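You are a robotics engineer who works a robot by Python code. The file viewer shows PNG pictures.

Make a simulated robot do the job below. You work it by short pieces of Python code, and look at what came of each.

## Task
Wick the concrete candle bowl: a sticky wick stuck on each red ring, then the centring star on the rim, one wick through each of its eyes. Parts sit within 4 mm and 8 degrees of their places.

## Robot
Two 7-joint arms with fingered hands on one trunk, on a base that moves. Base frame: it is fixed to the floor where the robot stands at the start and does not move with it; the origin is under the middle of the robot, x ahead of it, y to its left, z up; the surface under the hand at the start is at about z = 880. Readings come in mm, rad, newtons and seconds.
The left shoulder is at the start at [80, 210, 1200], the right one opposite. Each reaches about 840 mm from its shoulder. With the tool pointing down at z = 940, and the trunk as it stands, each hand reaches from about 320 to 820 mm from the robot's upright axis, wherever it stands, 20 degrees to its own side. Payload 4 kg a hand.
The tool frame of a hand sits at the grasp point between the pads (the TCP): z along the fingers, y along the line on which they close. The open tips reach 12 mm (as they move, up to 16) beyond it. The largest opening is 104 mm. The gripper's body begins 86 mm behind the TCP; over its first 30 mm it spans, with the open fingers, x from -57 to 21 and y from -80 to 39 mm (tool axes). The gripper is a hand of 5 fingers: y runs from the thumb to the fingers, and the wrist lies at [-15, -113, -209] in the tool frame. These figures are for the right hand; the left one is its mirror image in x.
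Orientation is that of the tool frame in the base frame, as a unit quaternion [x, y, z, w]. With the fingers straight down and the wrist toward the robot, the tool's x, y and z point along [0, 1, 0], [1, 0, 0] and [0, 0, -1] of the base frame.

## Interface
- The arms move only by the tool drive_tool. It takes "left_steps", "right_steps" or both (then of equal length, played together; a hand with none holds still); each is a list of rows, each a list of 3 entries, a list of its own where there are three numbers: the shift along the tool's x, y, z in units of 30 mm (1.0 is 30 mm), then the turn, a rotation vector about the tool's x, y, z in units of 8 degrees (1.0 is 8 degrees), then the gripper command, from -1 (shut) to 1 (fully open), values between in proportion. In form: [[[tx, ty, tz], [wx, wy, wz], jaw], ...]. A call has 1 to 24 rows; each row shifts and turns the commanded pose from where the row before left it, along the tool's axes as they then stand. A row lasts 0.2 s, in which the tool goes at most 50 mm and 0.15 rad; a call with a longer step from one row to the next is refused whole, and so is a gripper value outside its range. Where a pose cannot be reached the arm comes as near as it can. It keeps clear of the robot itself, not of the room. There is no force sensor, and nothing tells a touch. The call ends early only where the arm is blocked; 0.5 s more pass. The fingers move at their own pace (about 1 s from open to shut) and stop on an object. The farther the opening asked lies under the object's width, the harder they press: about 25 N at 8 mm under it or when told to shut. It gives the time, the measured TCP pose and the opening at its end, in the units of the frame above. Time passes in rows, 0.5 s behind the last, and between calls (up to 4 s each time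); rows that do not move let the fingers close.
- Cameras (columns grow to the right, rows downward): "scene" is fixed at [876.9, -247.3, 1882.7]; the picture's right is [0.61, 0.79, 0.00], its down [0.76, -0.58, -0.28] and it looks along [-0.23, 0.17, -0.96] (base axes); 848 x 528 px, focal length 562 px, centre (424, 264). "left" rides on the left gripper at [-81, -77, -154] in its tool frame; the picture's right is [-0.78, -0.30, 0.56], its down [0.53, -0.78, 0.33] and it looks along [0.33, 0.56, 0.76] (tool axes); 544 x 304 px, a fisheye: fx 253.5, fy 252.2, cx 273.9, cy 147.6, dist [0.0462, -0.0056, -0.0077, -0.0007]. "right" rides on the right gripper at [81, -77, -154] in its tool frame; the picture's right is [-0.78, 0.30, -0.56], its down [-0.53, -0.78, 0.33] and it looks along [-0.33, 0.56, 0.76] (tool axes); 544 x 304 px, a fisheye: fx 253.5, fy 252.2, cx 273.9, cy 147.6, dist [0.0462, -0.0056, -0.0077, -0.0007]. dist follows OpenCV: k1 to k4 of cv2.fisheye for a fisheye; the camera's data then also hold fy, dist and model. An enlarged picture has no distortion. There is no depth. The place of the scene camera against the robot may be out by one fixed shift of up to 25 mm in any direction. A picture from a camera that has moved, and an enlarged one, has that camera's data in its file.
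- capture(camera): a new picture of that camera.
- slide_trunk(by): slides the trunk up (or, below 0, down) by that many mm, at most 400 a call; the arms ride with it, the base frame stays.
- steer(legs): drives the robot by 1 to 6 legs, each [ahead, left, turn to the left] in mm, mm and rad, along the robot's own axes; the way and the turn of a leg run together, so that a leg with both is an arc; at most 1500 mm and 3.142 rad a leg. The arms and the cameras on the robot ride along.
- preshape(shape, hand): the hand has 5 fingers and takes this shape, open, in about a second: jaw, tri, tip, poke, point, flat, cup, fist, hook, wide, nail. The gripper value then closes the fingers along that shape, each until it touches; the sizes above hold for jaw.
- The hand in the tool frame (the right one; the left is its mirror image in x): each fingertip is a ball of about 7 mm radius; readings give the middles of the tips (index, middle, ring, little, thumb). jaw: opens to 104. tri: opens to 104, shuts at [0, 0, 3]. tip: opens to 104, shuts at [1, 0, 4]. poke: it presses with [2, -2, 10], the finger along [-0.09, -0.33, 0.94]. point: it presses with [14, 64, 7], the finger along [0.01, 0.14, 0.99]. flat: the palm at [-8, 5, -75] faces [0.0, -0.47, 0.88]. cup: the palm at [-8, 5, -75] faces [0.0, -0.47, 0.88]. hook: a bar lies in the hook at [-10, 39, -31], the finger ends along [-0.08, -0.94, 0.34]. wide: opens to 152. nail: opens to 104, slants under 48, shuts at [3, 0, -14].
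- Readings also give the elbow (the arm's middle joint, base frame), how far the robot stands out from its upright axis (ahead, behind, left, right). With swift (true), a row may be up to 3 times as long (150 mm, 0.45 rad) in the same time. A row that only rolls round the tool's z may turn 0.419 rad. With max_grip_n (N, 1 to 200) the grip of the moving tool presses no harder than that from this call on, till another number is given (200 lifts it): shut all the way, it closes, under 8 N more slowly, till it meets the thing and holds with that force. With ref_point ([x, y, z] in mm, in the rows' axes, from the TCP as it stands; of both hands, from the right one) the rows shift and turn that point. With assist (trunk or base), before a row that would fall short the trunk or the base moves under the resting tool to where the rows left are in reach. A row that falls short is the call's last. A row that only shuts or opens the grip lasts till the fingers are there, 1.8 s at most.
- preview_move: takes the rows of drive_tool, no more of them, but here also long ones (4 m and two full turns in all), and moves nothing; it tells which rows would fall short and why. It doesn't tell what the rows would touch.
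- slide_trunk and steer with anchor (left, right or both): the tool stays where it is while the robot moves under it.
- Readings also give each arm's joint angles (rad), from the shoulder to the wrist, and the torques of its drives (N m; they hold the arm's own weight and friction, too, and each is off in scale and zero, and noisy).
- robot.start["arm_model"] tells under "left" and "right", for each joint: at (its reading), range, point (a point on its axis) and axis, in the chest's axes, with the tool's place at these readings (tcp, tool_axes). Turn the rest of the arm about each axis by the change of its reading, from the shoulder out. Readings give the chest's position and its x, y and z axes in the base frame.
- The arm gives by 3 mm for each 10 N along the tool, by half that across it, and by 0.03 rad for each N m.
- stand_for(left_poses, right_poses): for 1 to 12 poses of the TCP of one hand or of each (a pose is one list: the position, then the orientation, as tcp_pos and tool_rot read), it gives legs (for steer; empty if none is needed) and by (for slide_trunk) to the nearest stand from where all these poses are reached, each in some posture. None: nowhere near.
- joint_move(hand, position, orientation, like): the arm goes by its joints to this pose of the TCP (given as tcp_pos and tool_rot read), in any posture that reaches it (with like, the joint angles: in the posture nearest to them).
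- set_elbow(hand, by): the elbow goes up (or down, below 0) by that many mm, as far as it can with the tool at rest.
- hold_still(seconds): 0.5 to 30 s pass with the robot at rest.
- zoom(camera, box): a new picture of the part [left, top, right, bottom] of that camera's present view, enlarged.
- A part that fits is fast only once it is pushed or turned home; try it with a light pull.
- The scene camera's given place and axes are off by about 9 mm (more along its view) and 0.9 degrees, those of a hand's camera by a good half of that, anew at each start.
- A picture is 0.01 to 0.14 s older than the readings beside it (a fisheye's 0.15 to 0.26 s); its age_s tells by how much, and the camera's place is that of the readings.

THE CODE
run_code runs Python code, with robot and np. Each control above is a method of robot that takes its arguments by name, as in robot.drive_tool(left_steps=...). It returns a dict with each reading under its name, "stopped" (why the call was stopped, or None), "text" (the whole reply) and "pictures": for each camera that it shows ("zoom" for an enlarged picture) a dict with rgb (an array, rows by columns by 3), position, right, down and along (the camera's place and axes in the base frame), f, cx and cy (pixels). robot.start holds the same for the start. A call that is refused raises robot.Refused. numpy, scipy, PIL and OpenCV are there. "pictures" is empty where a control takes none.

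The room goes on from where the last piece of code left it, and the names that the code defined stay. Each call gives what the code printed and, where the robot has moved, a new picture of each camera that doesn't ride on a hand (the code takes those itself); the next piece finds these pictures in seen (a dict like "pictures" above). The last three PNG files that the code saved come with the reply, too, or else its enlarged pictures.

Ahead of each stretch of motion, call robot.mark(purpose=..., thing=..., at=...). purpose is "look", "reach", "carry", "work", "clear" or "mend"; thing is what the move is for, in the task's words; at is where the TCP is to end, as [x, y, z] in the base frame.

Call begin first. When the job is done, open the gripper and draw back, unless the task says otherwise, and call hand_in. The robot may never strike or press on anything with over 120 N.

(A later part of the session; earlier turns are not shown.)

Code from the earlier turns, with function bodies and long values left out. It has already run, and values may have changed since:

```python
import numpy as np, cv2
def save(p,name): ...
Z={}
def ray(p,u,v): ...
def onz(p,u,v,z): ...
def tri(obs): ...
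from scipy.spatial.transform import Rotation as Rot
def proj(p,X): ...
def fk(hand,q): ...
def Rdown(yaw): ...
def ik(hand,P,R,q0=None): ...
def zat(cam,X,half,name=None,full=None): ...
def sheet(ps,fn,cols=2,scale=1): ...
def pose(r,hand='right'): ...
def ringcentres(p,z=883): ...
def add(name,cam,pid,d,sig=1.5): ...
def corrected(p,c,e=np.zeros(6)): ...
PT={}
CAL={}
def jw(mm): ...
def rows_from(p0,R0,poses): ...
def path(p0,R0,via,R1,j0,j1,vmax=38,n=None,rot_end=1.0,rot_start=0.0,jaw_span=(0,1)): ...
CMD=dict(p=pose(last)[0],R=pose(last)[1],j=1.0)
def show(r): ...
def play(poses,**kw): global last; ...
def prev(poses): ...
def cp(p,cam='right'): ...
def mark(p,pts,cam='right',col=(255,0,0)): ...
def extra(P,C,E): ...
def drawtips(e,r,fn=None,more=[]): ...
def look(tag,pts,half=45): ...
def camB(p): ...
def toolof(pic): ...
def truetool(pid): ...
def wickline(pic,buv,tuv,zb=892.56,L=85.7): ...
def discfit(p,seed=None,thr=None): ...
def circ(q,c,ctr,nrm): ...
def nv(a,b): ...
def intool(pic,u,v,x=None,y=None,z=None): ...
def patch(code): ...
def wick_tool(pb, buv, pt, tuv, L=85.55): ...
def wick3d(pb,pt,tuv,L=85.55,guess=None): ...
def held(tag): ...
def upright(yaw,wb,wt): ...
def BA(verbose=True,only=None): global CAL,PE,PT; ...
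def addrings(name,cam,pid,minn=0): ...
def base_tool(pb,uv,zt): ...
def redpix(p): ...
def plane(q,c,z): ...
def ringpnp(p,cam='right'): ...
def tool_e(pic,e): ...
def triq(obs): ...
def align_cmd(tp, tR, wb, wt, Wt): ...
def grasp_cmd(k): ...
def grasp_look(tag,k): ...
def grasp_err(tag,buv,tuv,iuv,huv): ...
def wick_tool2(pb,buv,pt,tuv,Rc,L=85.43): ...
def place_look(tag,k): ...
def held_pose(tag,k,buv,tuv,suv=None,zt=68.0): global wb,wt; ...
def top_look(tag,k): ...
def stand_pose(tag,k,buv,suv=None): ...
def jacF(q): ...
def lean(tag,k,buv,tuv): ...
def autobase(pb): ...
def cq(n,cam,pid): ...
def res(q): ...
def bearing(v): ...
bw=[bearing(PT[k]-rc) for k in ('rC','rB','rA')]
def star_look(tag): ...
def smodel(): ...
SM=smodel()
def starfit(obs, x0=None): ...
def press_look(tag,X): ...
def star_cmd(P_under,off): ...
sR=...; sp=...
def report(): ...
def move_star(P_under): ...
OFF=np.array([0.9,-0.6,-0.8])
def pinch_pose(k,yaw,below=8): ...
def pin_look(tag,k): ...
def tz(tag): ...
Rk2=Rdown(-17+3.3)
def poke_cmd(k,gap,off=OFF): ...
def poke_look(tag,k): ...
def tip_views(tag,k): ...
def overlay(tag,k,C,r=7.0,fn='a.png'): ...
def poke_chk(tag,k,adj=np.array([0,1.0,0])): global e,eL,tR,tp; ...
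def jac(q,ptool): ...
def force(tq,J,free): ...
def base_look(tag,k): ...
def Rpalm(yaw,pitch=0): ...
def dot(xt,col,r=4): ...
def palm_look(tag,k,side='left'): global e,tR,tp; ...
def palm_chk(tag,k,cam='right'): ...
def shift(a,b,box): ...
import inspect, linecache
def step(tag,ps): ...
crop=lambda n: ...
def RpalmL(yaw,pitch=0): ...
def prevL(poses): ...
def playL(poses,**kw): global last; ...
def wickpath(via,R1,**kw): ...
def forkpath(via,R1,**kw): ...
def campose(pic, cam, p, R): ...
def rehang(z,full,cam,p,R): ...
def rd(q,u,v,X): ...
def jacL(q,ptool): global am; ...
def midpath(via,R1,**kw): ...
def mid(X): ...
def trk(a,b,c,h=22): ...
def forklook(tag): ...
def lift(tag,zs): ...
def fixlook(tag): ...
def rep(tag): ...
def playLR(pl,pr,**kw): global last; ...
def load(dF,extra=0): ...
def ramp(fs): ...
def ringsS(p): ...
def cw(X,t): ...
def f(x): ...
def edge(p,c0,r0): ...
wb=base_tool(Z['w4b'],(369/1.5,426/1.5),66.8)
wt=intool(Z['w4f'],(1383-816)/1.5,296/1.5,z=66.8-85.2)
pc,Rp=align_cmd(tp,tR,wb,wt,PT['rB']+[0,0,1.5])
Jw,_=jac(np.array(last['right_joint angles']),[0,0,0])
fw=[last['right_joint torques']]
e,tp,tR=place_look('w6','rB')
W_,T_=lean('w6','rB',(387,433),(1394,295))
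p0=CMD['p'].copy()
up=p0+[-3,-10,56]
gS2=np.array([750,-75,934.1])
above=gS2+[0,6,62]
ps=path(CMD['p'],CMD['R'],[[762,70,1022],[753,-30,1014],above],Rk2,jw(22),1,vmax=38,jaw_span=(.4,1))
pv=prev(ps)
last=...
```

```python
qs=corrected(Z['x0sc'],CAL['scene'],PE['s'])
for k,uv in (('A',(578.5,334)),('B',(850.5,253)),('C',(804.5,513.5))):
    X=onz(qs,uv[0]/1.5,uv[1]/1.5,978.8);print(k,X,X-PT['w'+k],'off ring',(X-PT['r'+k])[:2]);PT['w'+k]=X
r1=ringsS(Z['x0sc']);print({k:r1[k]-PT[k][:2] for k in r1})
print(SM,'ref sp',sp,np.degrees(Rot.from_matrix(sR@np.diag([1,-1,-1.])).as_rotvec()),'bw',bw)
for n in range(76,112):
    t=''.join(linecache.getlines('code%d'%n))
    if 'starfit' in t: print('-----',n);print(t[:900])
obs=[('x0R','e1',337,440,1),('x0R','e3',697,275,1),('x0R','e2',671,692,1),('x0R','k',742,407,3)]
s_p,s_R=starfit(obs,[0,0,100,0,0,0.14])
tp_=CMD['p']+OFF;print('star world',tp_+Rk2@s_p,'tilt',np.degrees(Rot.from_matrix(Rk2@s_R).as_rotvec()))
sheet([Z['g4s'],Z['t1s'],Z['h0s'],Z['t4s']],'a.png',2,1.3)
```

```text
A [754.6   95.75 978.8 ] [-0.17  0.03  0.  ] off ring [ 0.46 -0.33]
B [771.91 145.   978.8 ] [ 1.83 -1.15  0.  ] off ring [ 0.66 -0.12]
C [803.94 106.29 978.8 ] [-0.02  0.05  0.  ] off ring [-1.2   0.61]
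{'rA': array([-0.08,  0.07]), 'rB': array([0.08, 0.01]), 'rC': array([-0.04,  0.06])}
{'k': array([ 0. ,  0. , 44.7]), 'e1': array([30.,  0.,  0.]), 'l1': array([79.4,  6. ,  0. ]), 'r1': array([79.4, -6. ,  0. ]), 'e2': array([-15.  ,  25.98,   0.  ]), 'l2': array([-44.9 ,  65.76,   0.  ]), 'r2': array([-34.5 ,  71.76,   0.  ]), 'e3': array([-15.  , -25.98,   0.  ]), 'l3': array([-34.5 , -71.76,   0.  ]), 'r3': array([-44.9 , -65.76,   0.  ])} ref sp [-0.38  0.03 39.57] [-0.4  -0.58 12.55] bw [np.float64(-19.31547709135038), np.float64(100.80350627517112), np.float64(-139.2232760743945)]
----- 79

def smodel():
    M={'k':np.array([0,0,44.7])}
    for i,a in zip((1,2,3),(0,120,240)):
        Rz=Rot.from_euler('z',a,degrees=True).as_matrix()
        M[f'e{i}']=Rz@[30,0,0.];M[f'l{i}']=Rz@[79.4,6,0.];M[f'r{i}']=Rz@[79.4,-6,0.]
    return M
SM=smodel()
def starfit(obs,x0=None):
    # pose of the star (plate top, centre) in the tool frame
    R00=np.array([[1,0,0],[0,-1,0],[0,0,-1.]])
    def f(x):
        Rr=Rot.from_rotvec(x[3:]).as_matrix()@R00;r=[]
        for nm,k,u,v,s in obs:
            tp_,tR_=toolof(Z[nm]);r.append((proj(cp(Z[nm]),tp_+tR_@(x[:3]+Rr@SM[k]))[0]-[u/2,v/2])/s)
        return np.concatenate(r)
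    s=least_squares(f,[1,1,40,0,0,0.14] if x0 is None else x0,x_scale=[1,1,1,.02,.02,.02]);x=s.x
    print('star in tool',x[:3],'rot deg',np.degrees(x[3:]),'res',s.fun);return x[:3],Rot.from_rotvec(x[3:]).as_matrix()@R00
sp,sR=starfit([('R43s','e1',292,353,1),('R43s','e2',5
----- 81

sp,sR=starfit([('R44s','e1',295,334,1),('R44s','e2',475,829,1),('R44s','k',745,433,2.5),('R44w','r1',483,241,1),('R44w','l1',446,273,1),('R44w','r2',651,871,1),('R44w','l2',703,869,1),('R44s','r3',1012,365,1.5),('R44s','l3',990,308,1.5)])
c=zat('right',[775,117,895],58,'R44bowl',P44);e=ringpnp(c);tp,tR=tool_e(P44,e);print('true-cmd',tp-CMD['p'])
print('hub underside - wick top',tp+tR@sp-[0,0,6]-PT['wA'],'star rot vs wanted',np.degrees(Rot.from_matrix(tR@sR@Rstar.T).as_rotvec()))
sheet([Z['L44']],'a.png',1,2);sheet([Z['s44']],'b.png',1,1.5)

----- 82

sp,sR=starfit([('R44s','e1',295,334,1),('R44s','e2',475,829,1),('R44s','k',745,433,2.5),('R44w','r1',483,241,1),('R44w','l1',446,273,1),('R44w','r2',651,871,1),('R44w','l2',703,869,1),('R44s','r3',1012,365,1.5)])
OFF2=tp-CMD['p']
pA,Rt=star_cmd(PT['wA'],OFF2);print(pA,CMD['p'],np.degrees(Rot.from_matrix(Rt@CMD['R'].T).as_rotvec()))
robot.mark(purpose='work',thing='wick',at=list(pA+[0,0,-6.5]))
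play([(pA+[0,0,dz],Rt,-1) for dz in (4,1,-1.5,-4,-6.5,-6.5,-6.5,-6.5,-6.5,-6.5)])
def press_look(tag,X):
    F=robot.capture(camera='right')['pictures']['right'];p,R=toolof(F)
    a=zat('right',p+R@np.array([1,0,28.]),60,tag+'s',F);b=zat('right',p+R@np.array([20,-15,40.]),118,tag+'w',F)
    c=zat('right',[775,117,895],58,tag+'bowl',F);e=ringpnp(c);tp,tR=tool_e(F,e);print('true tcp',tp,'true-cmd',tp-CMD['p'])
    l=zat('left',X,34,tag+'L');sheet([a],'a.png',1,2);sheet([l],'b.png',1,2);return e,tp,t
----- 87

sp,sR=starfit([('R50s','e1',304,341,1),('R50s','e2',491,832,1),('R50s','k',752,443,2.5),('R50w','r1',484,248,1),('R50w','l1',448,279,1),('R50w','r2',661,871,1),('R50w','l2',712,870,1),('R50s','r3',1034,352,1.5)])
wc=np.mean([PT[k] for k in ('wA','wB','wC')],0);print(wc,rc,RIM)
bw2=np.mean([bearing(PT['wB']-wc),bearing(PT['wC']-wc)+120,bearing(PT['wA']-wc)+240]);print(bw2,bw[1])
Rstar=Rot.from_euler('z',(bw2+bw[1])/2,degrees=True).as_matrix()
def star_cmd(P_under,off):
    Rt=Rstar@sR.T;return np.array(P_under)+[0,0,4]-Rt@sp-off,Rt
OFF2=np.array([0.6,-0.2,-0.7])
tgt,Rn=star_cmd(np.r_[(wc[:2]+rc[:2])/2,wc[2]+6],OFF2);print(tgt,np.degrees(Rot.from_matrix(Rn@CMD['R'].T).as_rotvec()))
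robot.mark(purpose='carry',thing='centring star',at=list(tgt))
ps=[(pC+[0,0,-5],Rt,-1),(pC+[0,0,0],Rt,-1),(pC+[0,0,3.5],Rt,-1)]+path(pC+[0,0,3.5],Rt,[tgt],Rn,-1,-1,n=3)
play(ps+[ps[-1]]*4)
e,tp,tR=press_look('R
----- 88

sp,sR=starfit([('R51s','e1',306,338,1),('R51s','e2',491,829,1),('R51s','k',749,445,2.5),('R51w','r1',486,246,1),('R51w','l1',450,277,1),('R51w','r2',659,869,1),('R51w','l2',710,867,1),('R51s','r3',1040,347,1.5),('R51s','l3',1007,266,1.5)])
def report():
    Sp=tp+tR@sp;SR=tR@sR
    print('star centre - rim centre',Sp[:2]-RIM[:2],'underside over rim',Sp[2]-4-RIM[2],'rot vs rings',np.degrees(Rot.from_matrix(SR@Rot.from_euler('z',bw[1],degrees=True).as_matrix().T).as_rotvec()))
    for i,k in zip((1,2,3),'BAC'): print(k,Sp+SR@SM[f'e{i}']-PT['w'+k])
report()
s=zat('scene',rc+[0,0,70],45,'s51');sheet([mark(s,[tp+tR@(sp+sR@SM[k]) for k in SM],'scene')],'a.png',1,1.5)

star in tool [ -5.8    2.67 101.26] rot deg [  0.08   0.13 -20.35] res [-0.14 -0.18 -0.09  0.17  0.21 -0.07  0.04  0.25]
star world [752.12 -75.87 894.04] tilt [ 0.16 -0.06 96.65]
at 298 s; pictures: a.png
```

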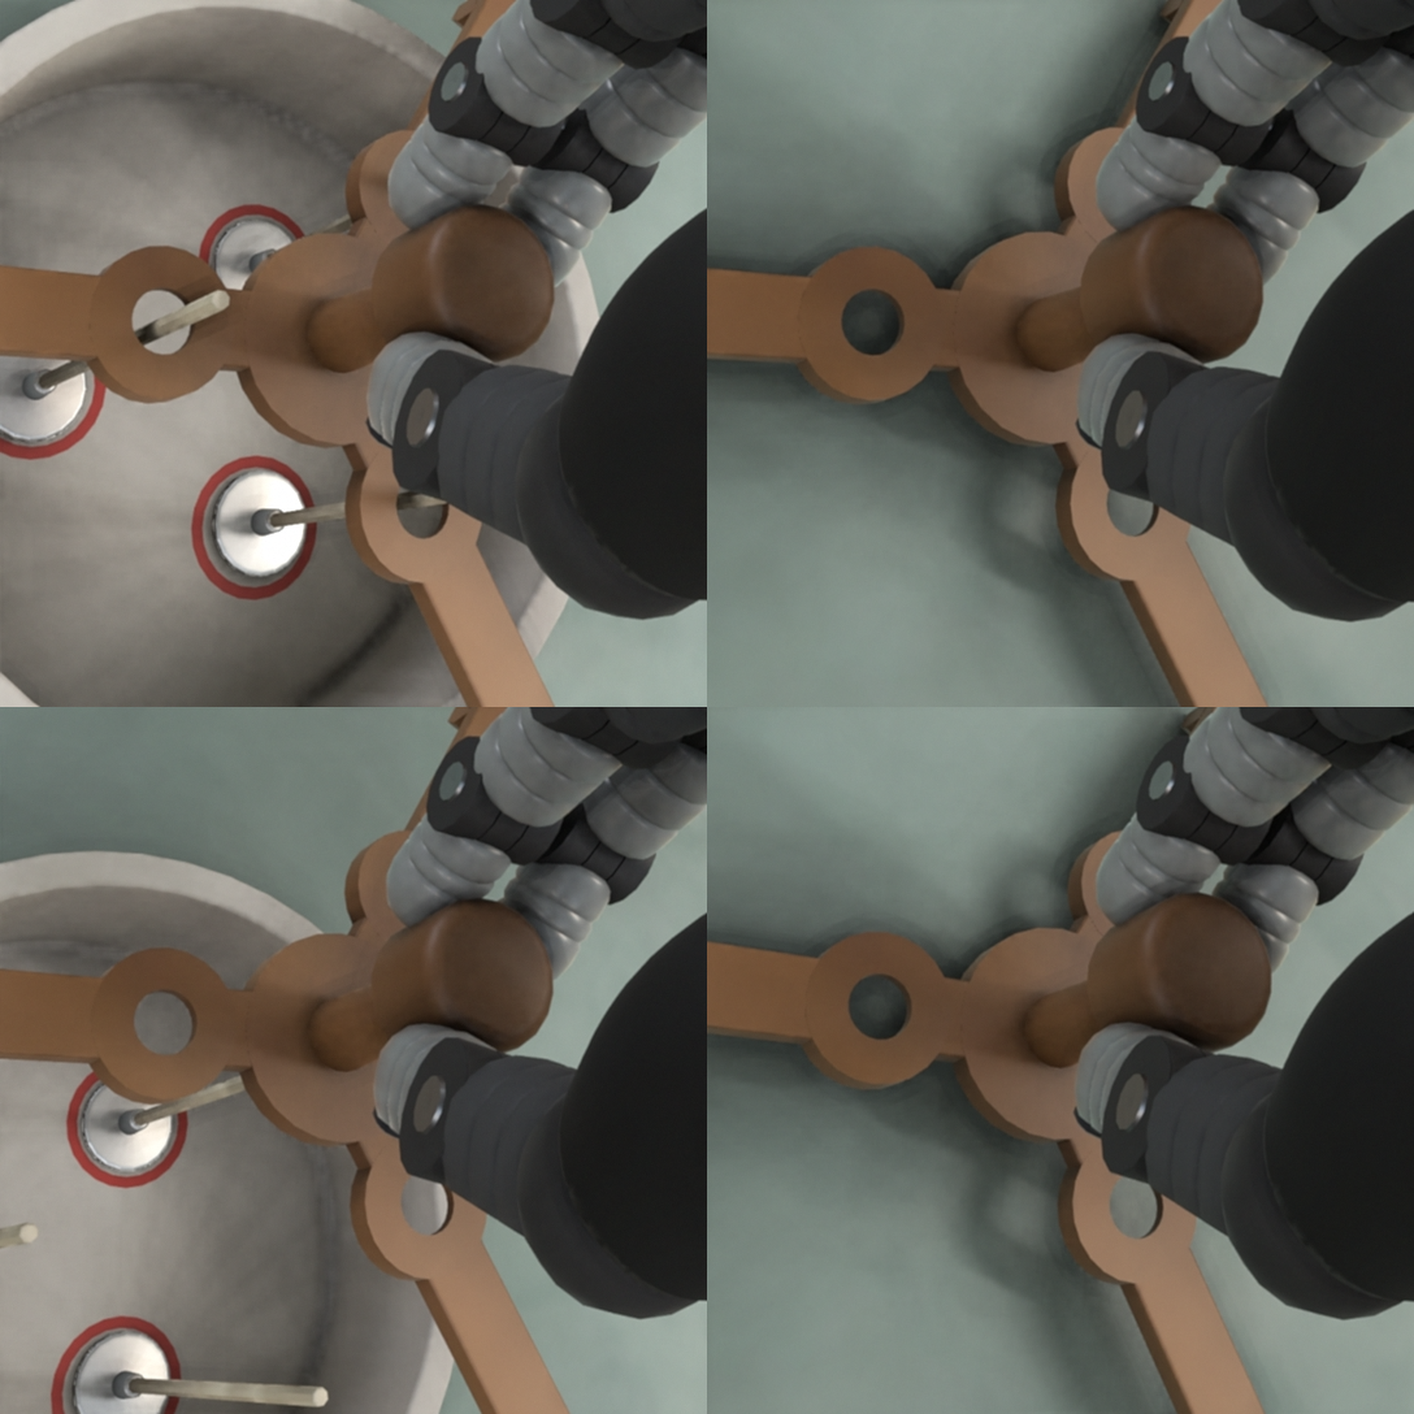

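```python
robot.mark(purpose='reach',thing='centring star',at=[float(x) for x in gS2])
ps=path(CMD['p'],Rk2,[gS2+[0,2,36],gS2+[0,0,18],gS2],Rk2,1,jw(29),n=8,jaw_span=(0,.45))
play(ps+[ps[-1]]*3,max_grip_n=22);print(last['right_fingertips'])
F=robot.capture(camera='right')['pictures']['right'];p,R=toolof(F)
a=zat('right',p+R@np.array([1,0,28.]),60,'x1s',F);sheet([Z['t2s'],a],'a.png',2,1.5)
print([(Z[n]['cx'],Z[n]['cy']) for n in ('t2s','x1s')])
```

```text
t 301.2 stop None tcp [751.8 -75.2 932.8] cmd [750.  -75.  934.1] rot err deg [-0.18 -0.14  0.3 ] open 31.2
 tips [8.8, 20.7, 3.8] [0.4, -22.9, 3.6] q [0.988, 1.573, -1.78, 1.689, 0.904, -1.131, 1.318] tq [0.29, 9.34, 3.67, 1.19, -0.81, 0.34, 0.1]
[[8.8, 20.7, 3.8], [-9.1, 20.8, 3.9], [-24.9, -7.1, -55.2], [-36.9, -8.3, -61.1], [0.4, -22.9, 3.6]]
[(368.7, 36.8), (368.7, 36.8)]
at 301 s; pictures: scene, a.png
```

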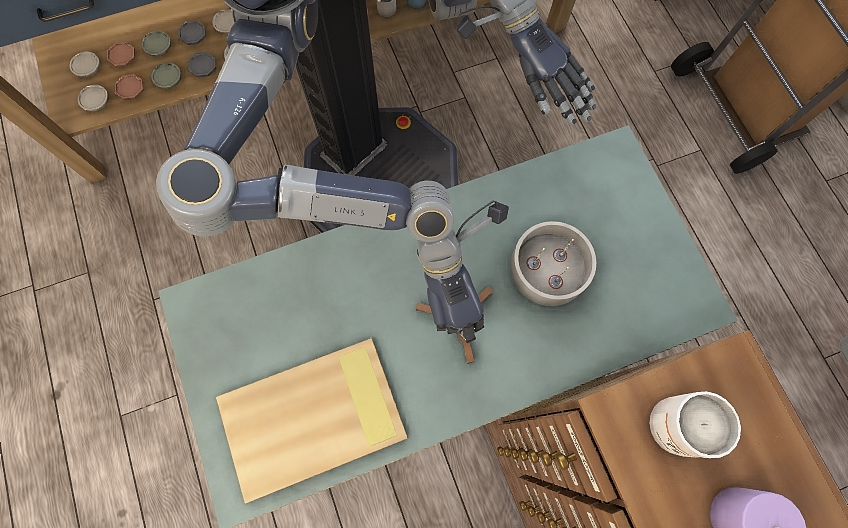

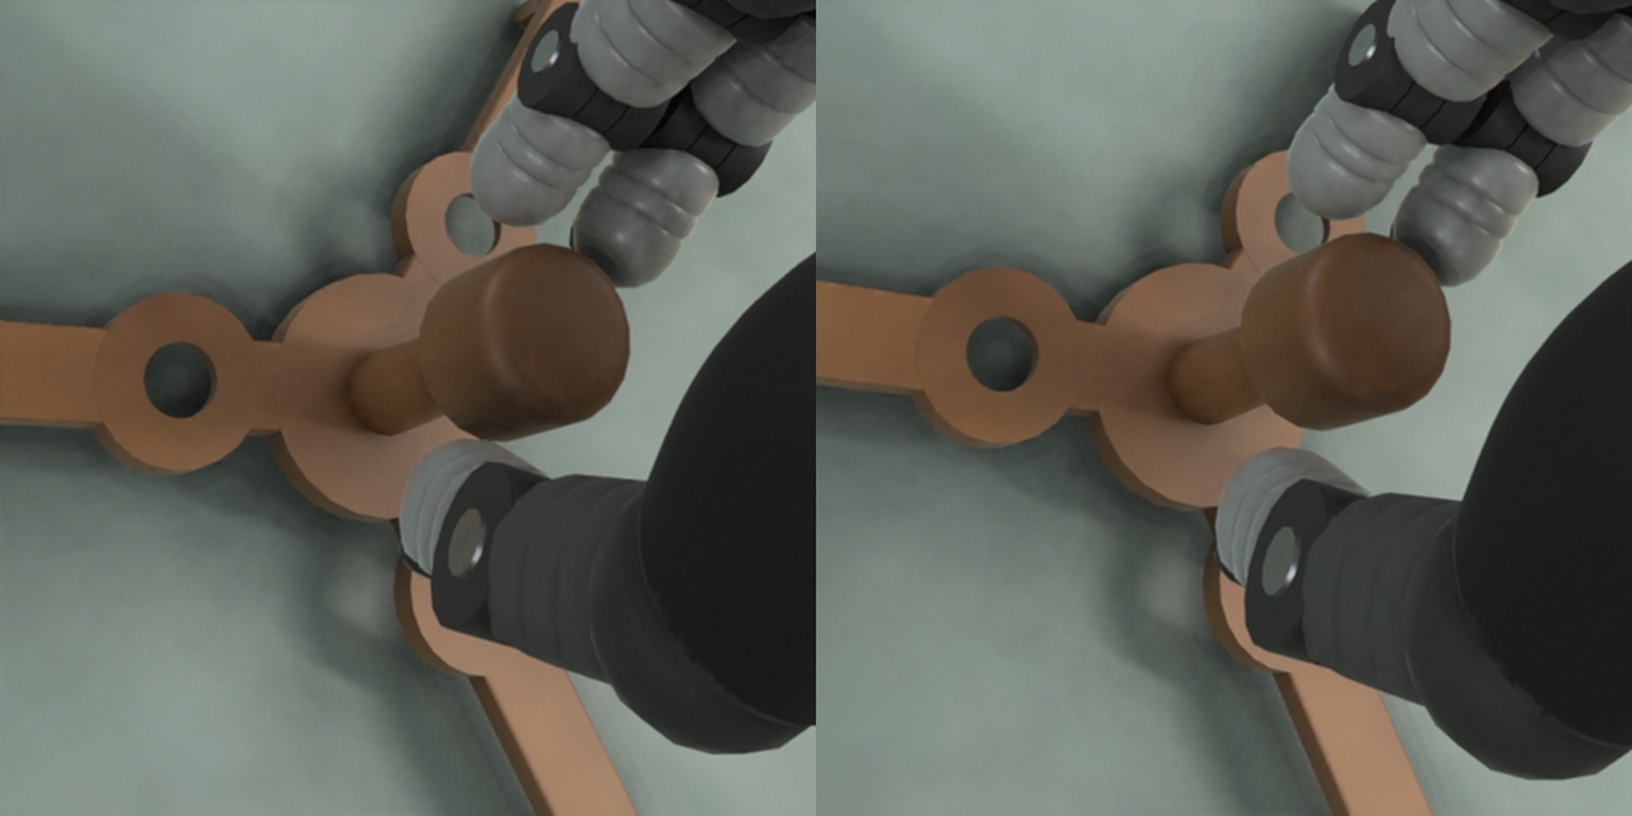

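```python
P=CMD['p']+[0.3,0,0]
robot.mark(purpose='reach',thing='centring star',at=[float(x) for x in P])
play([(P,Rk2,-1)]*3,max_grip_n=22);print(last['right_fingertips'])
Rk3=Rdown(-9.6)
hA=np.r_[PT['wA'][:2]-[2.4,-0.7],1022.9]
robot.mark(purpose='carry',thing='centring star',at=[float(x) for x in hA+[0,0,3]])
ps=path(CMD['p'],Rk2,[P+[0,0,25],P+[0,5,80],[751,-30,1041],[752,45,1046],hA+[0,-8,17],hA+[0,0,3]],Rk3,-1,-1,vmax=34,rot_start=.15,rot_end=.7)
for P_,_,_ in ps: print(P_,'feet',round(P_[2]-54.5,1))
pv=prev(ps)
if 'every row' in pv['text']:
    play(ps+[ps[-1]]*3);print(last['right_fingertips']);fh=np.array(last['right_joint torques'])
    e,tp,tR=press_look('y0',PT['rA']+[0,0,55]);sheet([Z['y0s']],'a.png',1,2);sheet([Z['y0w']],'b.png',1,2)
```

```text
t 303.1 stop None tcp [751.8 -75.3 932.7] cmd [750.3 -75.  934.1] rot err deg [-0.18 -0.14  0.3 ] open 12.9
 tips [10.1, 11.4, 4.0] [0.0, -14.8, 2.0] q [0.988, 1.573, -1.78, 1.689, 0.902, -1.131, 1.319] tq [0.63, 9.46, 3.58, 0.66, -0.68, 0.32, 0.08]
[[10.1, 11.4, 4.0], [-8.2, 13.6, 3.4], [-24.9, -7.3, -63.3], [-35.4, -7.3, -67.9], [0.0, -14.8, 2.0]]
[750.3  -75.   940.53] feet 886.0
[750.3  -75.   958.54] feet 904.0
[750.3  -73.74 987.54] feet 933.0
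[ 750.32  -67.98 1018.65] feet 964.1
[ 750.78  -42.65 1037.27] feet 982.8
[ 751.29  -11.52 1043.19] feet 988.7
[ 751.75   20.24 1045.44] feet 990.9
[ 752.04   52.07 1045.85] feet 991.3
[ 752.19   80.85 1042.28] feet 987.8
[ 752.2    94.19 1031.92] feet 977.4
[ 752.2    96.45 1025.9 ] feet 971.4
11 every row is in reach
right fingertips at the last pose, as now bent (base frame): [[767.0, 104.0, 1021.0], [765.0, 85.0, 1022.0], [743.0, 73.0, 1088.0], [740.0, 62.0, 1093.0], [739.0, 98.0, 1023.0]]
t 306.0 stop None tcp [ 754.6   94.8 1025.9] cmd [ 752.2    96.45 1025.9 ] rot err deg [ 0.22 -0.26  0.19] open 12.9
 tips [10.1, 11.4, 4.0] [-0.1, -14.0, 2.2] q [0.517, 1.719, -1.597, 1.545, 1.079, -1.421, 1.415] tq [0.73, 9.72, 3.37, 0.12, -0.73, 0.28, 0.07]
[[10.1, 11.4, 4.0], [-8.2, 13.6, 3.4], [-24.7, -4.2, -66.4], [-36.5, -4.6, -71.4], [-0.1, -14.0, 2.2]]
pnp [ 0.56 -1.23  0.11] [-0.03 -0.    0.08] rms 0.5982398279347393 3564
true tcp [ 754.57   95.41 1024.45] true-cmd [ 2.37 -1.05 -1.45]
at 306 s; pictures: scene, a.png, b.png
```

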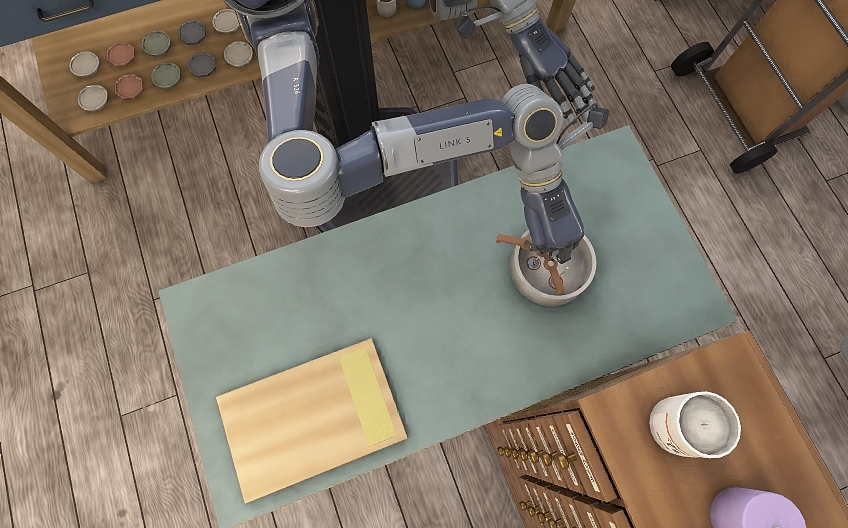

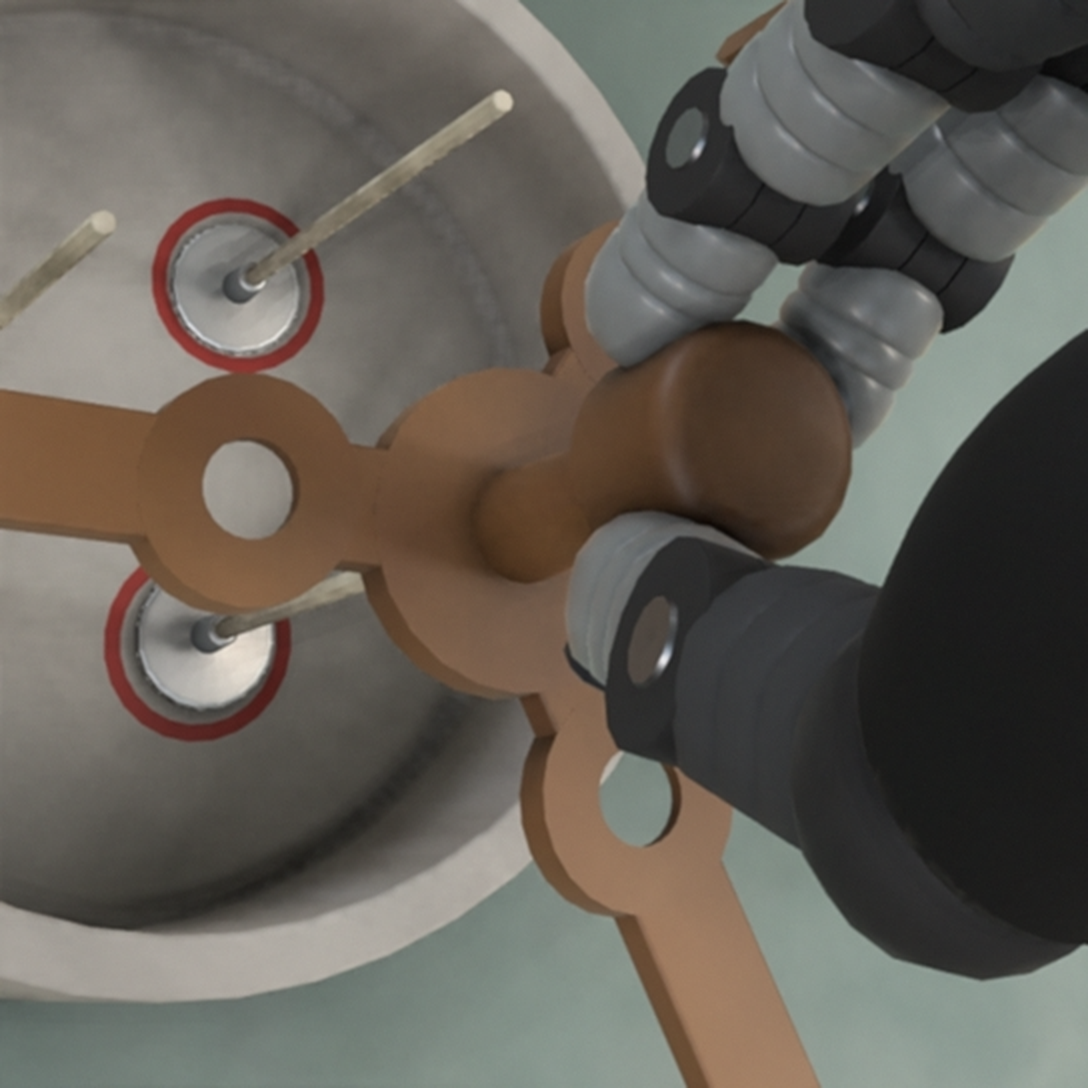

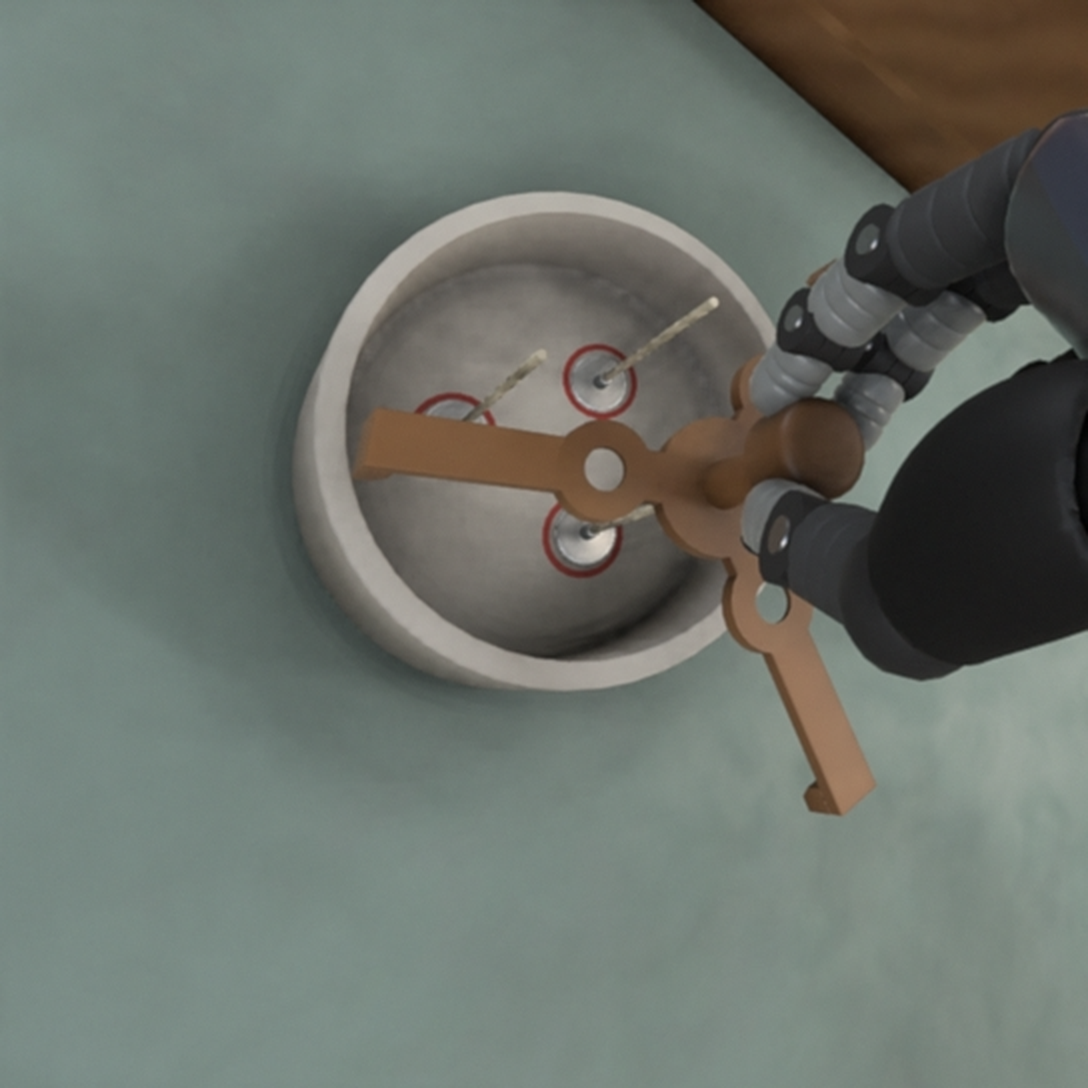

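```python
sp,sR=starfit([('y0s','e1',252,490,1),('y0s','e2',640,797,1),('y0s','k',766,436,2.5),('y0w','r1',378,408,1),('y0w','l1',360,467,1),('y0w','r2',839,815,1),('y0w','l2',875,786,1)],[0,1,39,0,0,-0.35])
Sp=tp+tR@sp;SR=tR@sR;print('hub underside - wick top',Sp-[0,0,4]-PT['wA'],'rot',np.degrees(Rot.from_matrix(SR).as_rotvec()))
OFF2=tp-CMD['p']
d=Sp-[0,0,4]-PT['wA'];pA=CMD['p']-d
if np.abs(d[:2]).max()<3 and 0<d[2]<6:
    Jh,_=jac(last['right_joint angles'],[0,2,43])
    robot.mark(purpose='work',thing='wick',at=[float(x) for x in pA-[0,0,10]])
    play([(pA+[0,0,1],Rk3,-1)]+[(pA+[0,-0.07*dz,-dz],Rk3,-1) for dz in (1,4,7.5,10,10,10,10,10)]);force(last['right_joint torques'],Jh,fh)
    e,tp,tR=press_look('y1',PT['rA']+[0,0,55]);sheet([Z['y0s'],Z['y1s']],'a.png',2,1.5)
```

```text
star in tool [-0.34 -0.26 38.44] rot deg [  0.75   0.58 -20.08] res [-0.25 -0.11 -0.49 -0.07  0.01  0.82 -1.16 -0.33  1.6  -0.17  0.73  0.75  0.4  -0.63]
hub underside - wick top [-0.22 -0.49  3.21] rot [  1.08  -0.28 100.79]
t 307.9 stop None tcp [ 754.4   97.9 1019. ] cmd [ 752.42   96.25 1012.69] rot err deg [ 0.36 -0.6   0.52] open 13.2
 tips [9.3, 11.8, 4.1] [1.0, -15.2, 2.1] q [0.511, 1.702, -1.604, 1.541, 1.056, -1.412, 1.419] tq [1.06, 5.27, -1.05, 0.84, 0.53, -0.59, -0.16]
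Fz only 12.7 F [ 0.56  1.8  11.75] per joint [-580.6    11.2    14.09   13.65   11.38   28.36   24.87]
pnp [ 0.49 -0.56  0.78] [-0.02  0.01  0.1 ] rms 0.5947376580925149 3603
true tcp [ 754.95   97.32 1019.68] true-cmd [2.53 1.07 6.98]
at 308 s; pictures: scene, b.png, a.png
```

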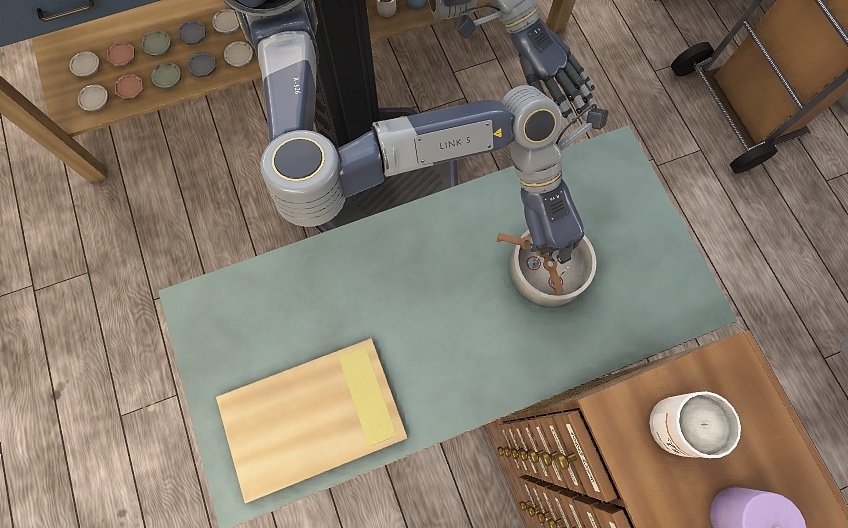

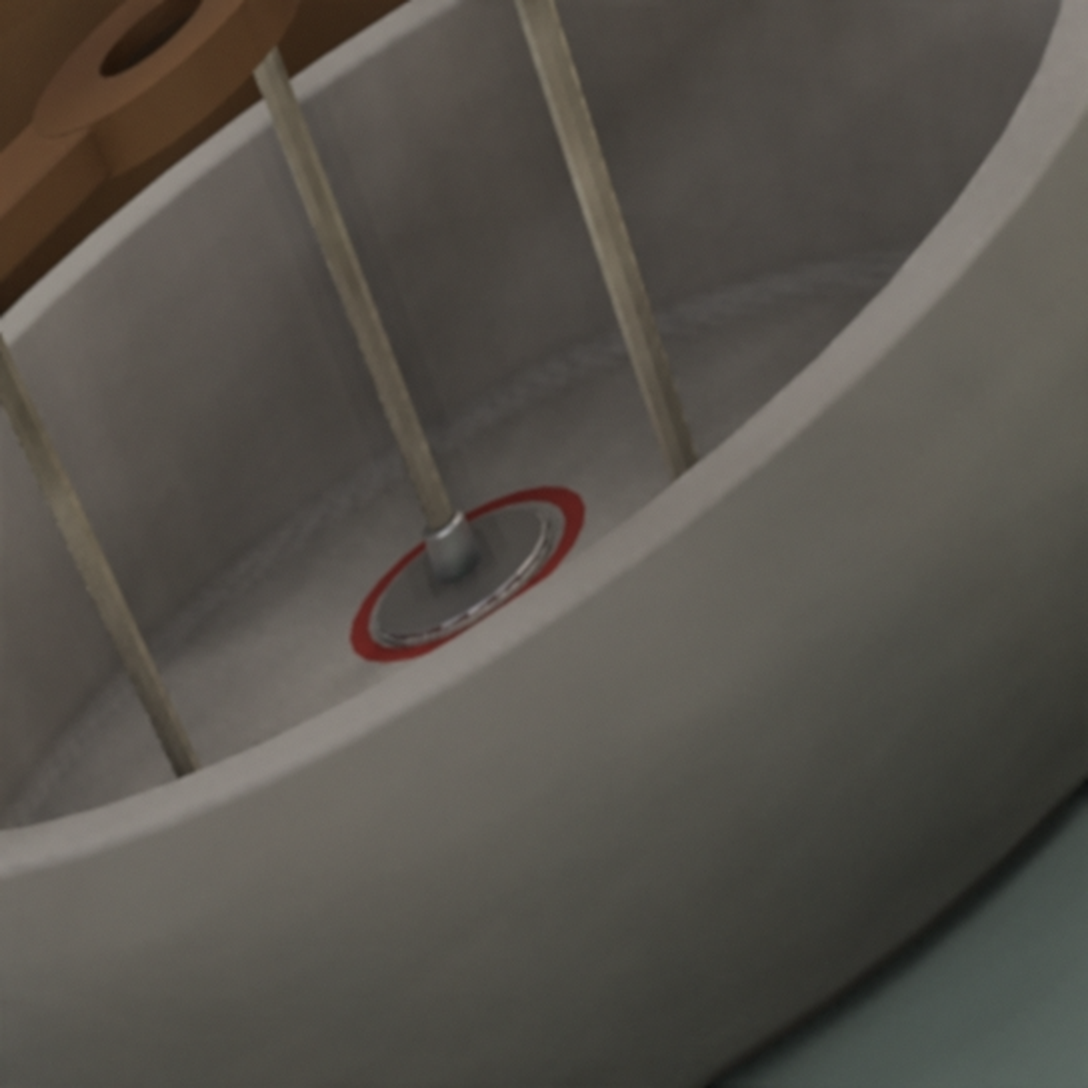

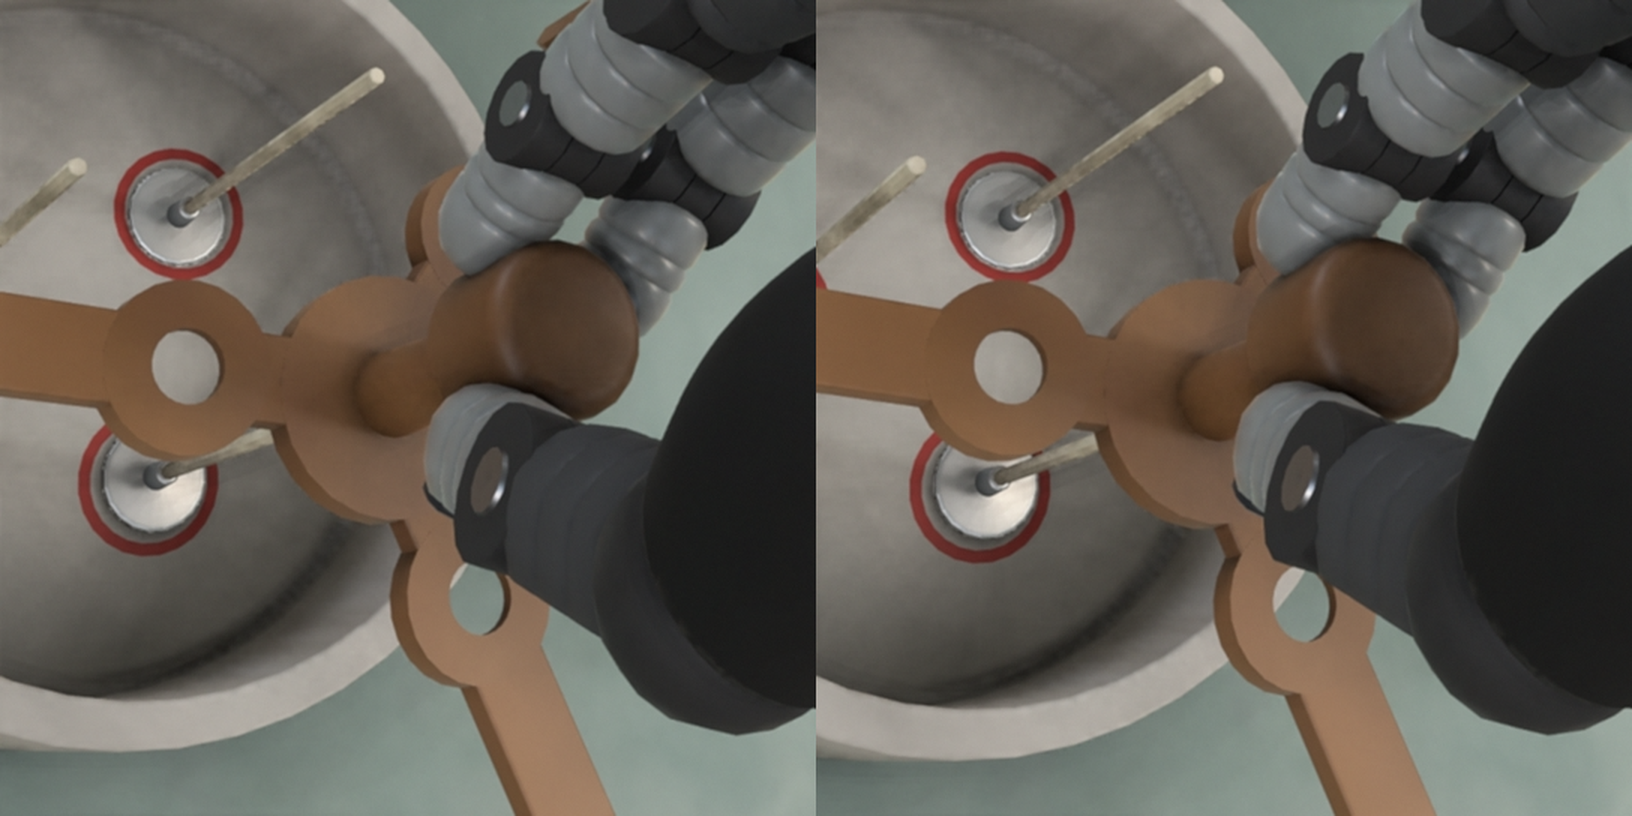

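```python
pBh=pA+np.r_[(PT['wB']-PT['wA'])[:2],0]+[0,0,-0.3]
ps=[(pA+[0,-0.07*dz,-dz],Rk3,-1) for dz in (7,3.5,0)]+[(pA+[0,0,3.5],Rk3,-1)]+path(pA+[0,0,3.5],Rk3,[pA+[2,6,7],(pA+pBh)/2+[0,0,8],pBh+[-1,-3,6.5],pBh+[0,0,3]],Rk3,-1,-1,n=5)
robot.mark(purpose='reach',thing='wick',at=[float(x) for x in pBh+[0,0,3]])
play(ps+[ps[-1]]*3);fh=np.array(last['right_joint torques'])
e,tp,tR=press_look('y2',PT['rB']+[0,0,55]);sheet([Z['y2s']],'a.png',1,2);sheet([Z['y2w']],'b.png',1,2)
print('hub underside - wick top',tp+tR@sp-[0,0,4]-PT['wB'])
s=zat('scene',[776,117,915],42,'y2sc');sheet([s],'c.png',1,1.5)
```

```text
t 310.4 stop None tcp [ 770.5  147.3 1024.7] cmd [ 769.73  146.19 1025.39] rot err deg [-0.09 -0.07  0.27] open 12.4
 tips [9.3, 11.8, 4.1] [1.0, -15.2, 2.1] q [0.333, 1.709, -1.613, 1.363, 1.075, -1.433, 1.407] tq [0.67, 10.91, 3.41, 0.18, -0.77, 0.35, 0.05]
pnp [ 0.7  -1.03  0.35] [-0.03  0.    0.09] rms 0.5843835950926884 2631
true tcp [ 771.44  146.02 1024.37] true-cmd [ 1.71 -0.17 -1.03]
hub underside - wick top [-0.83  0.6   3.13]
at 310 s; pictures: scene, a.png, b.png, c.png
```

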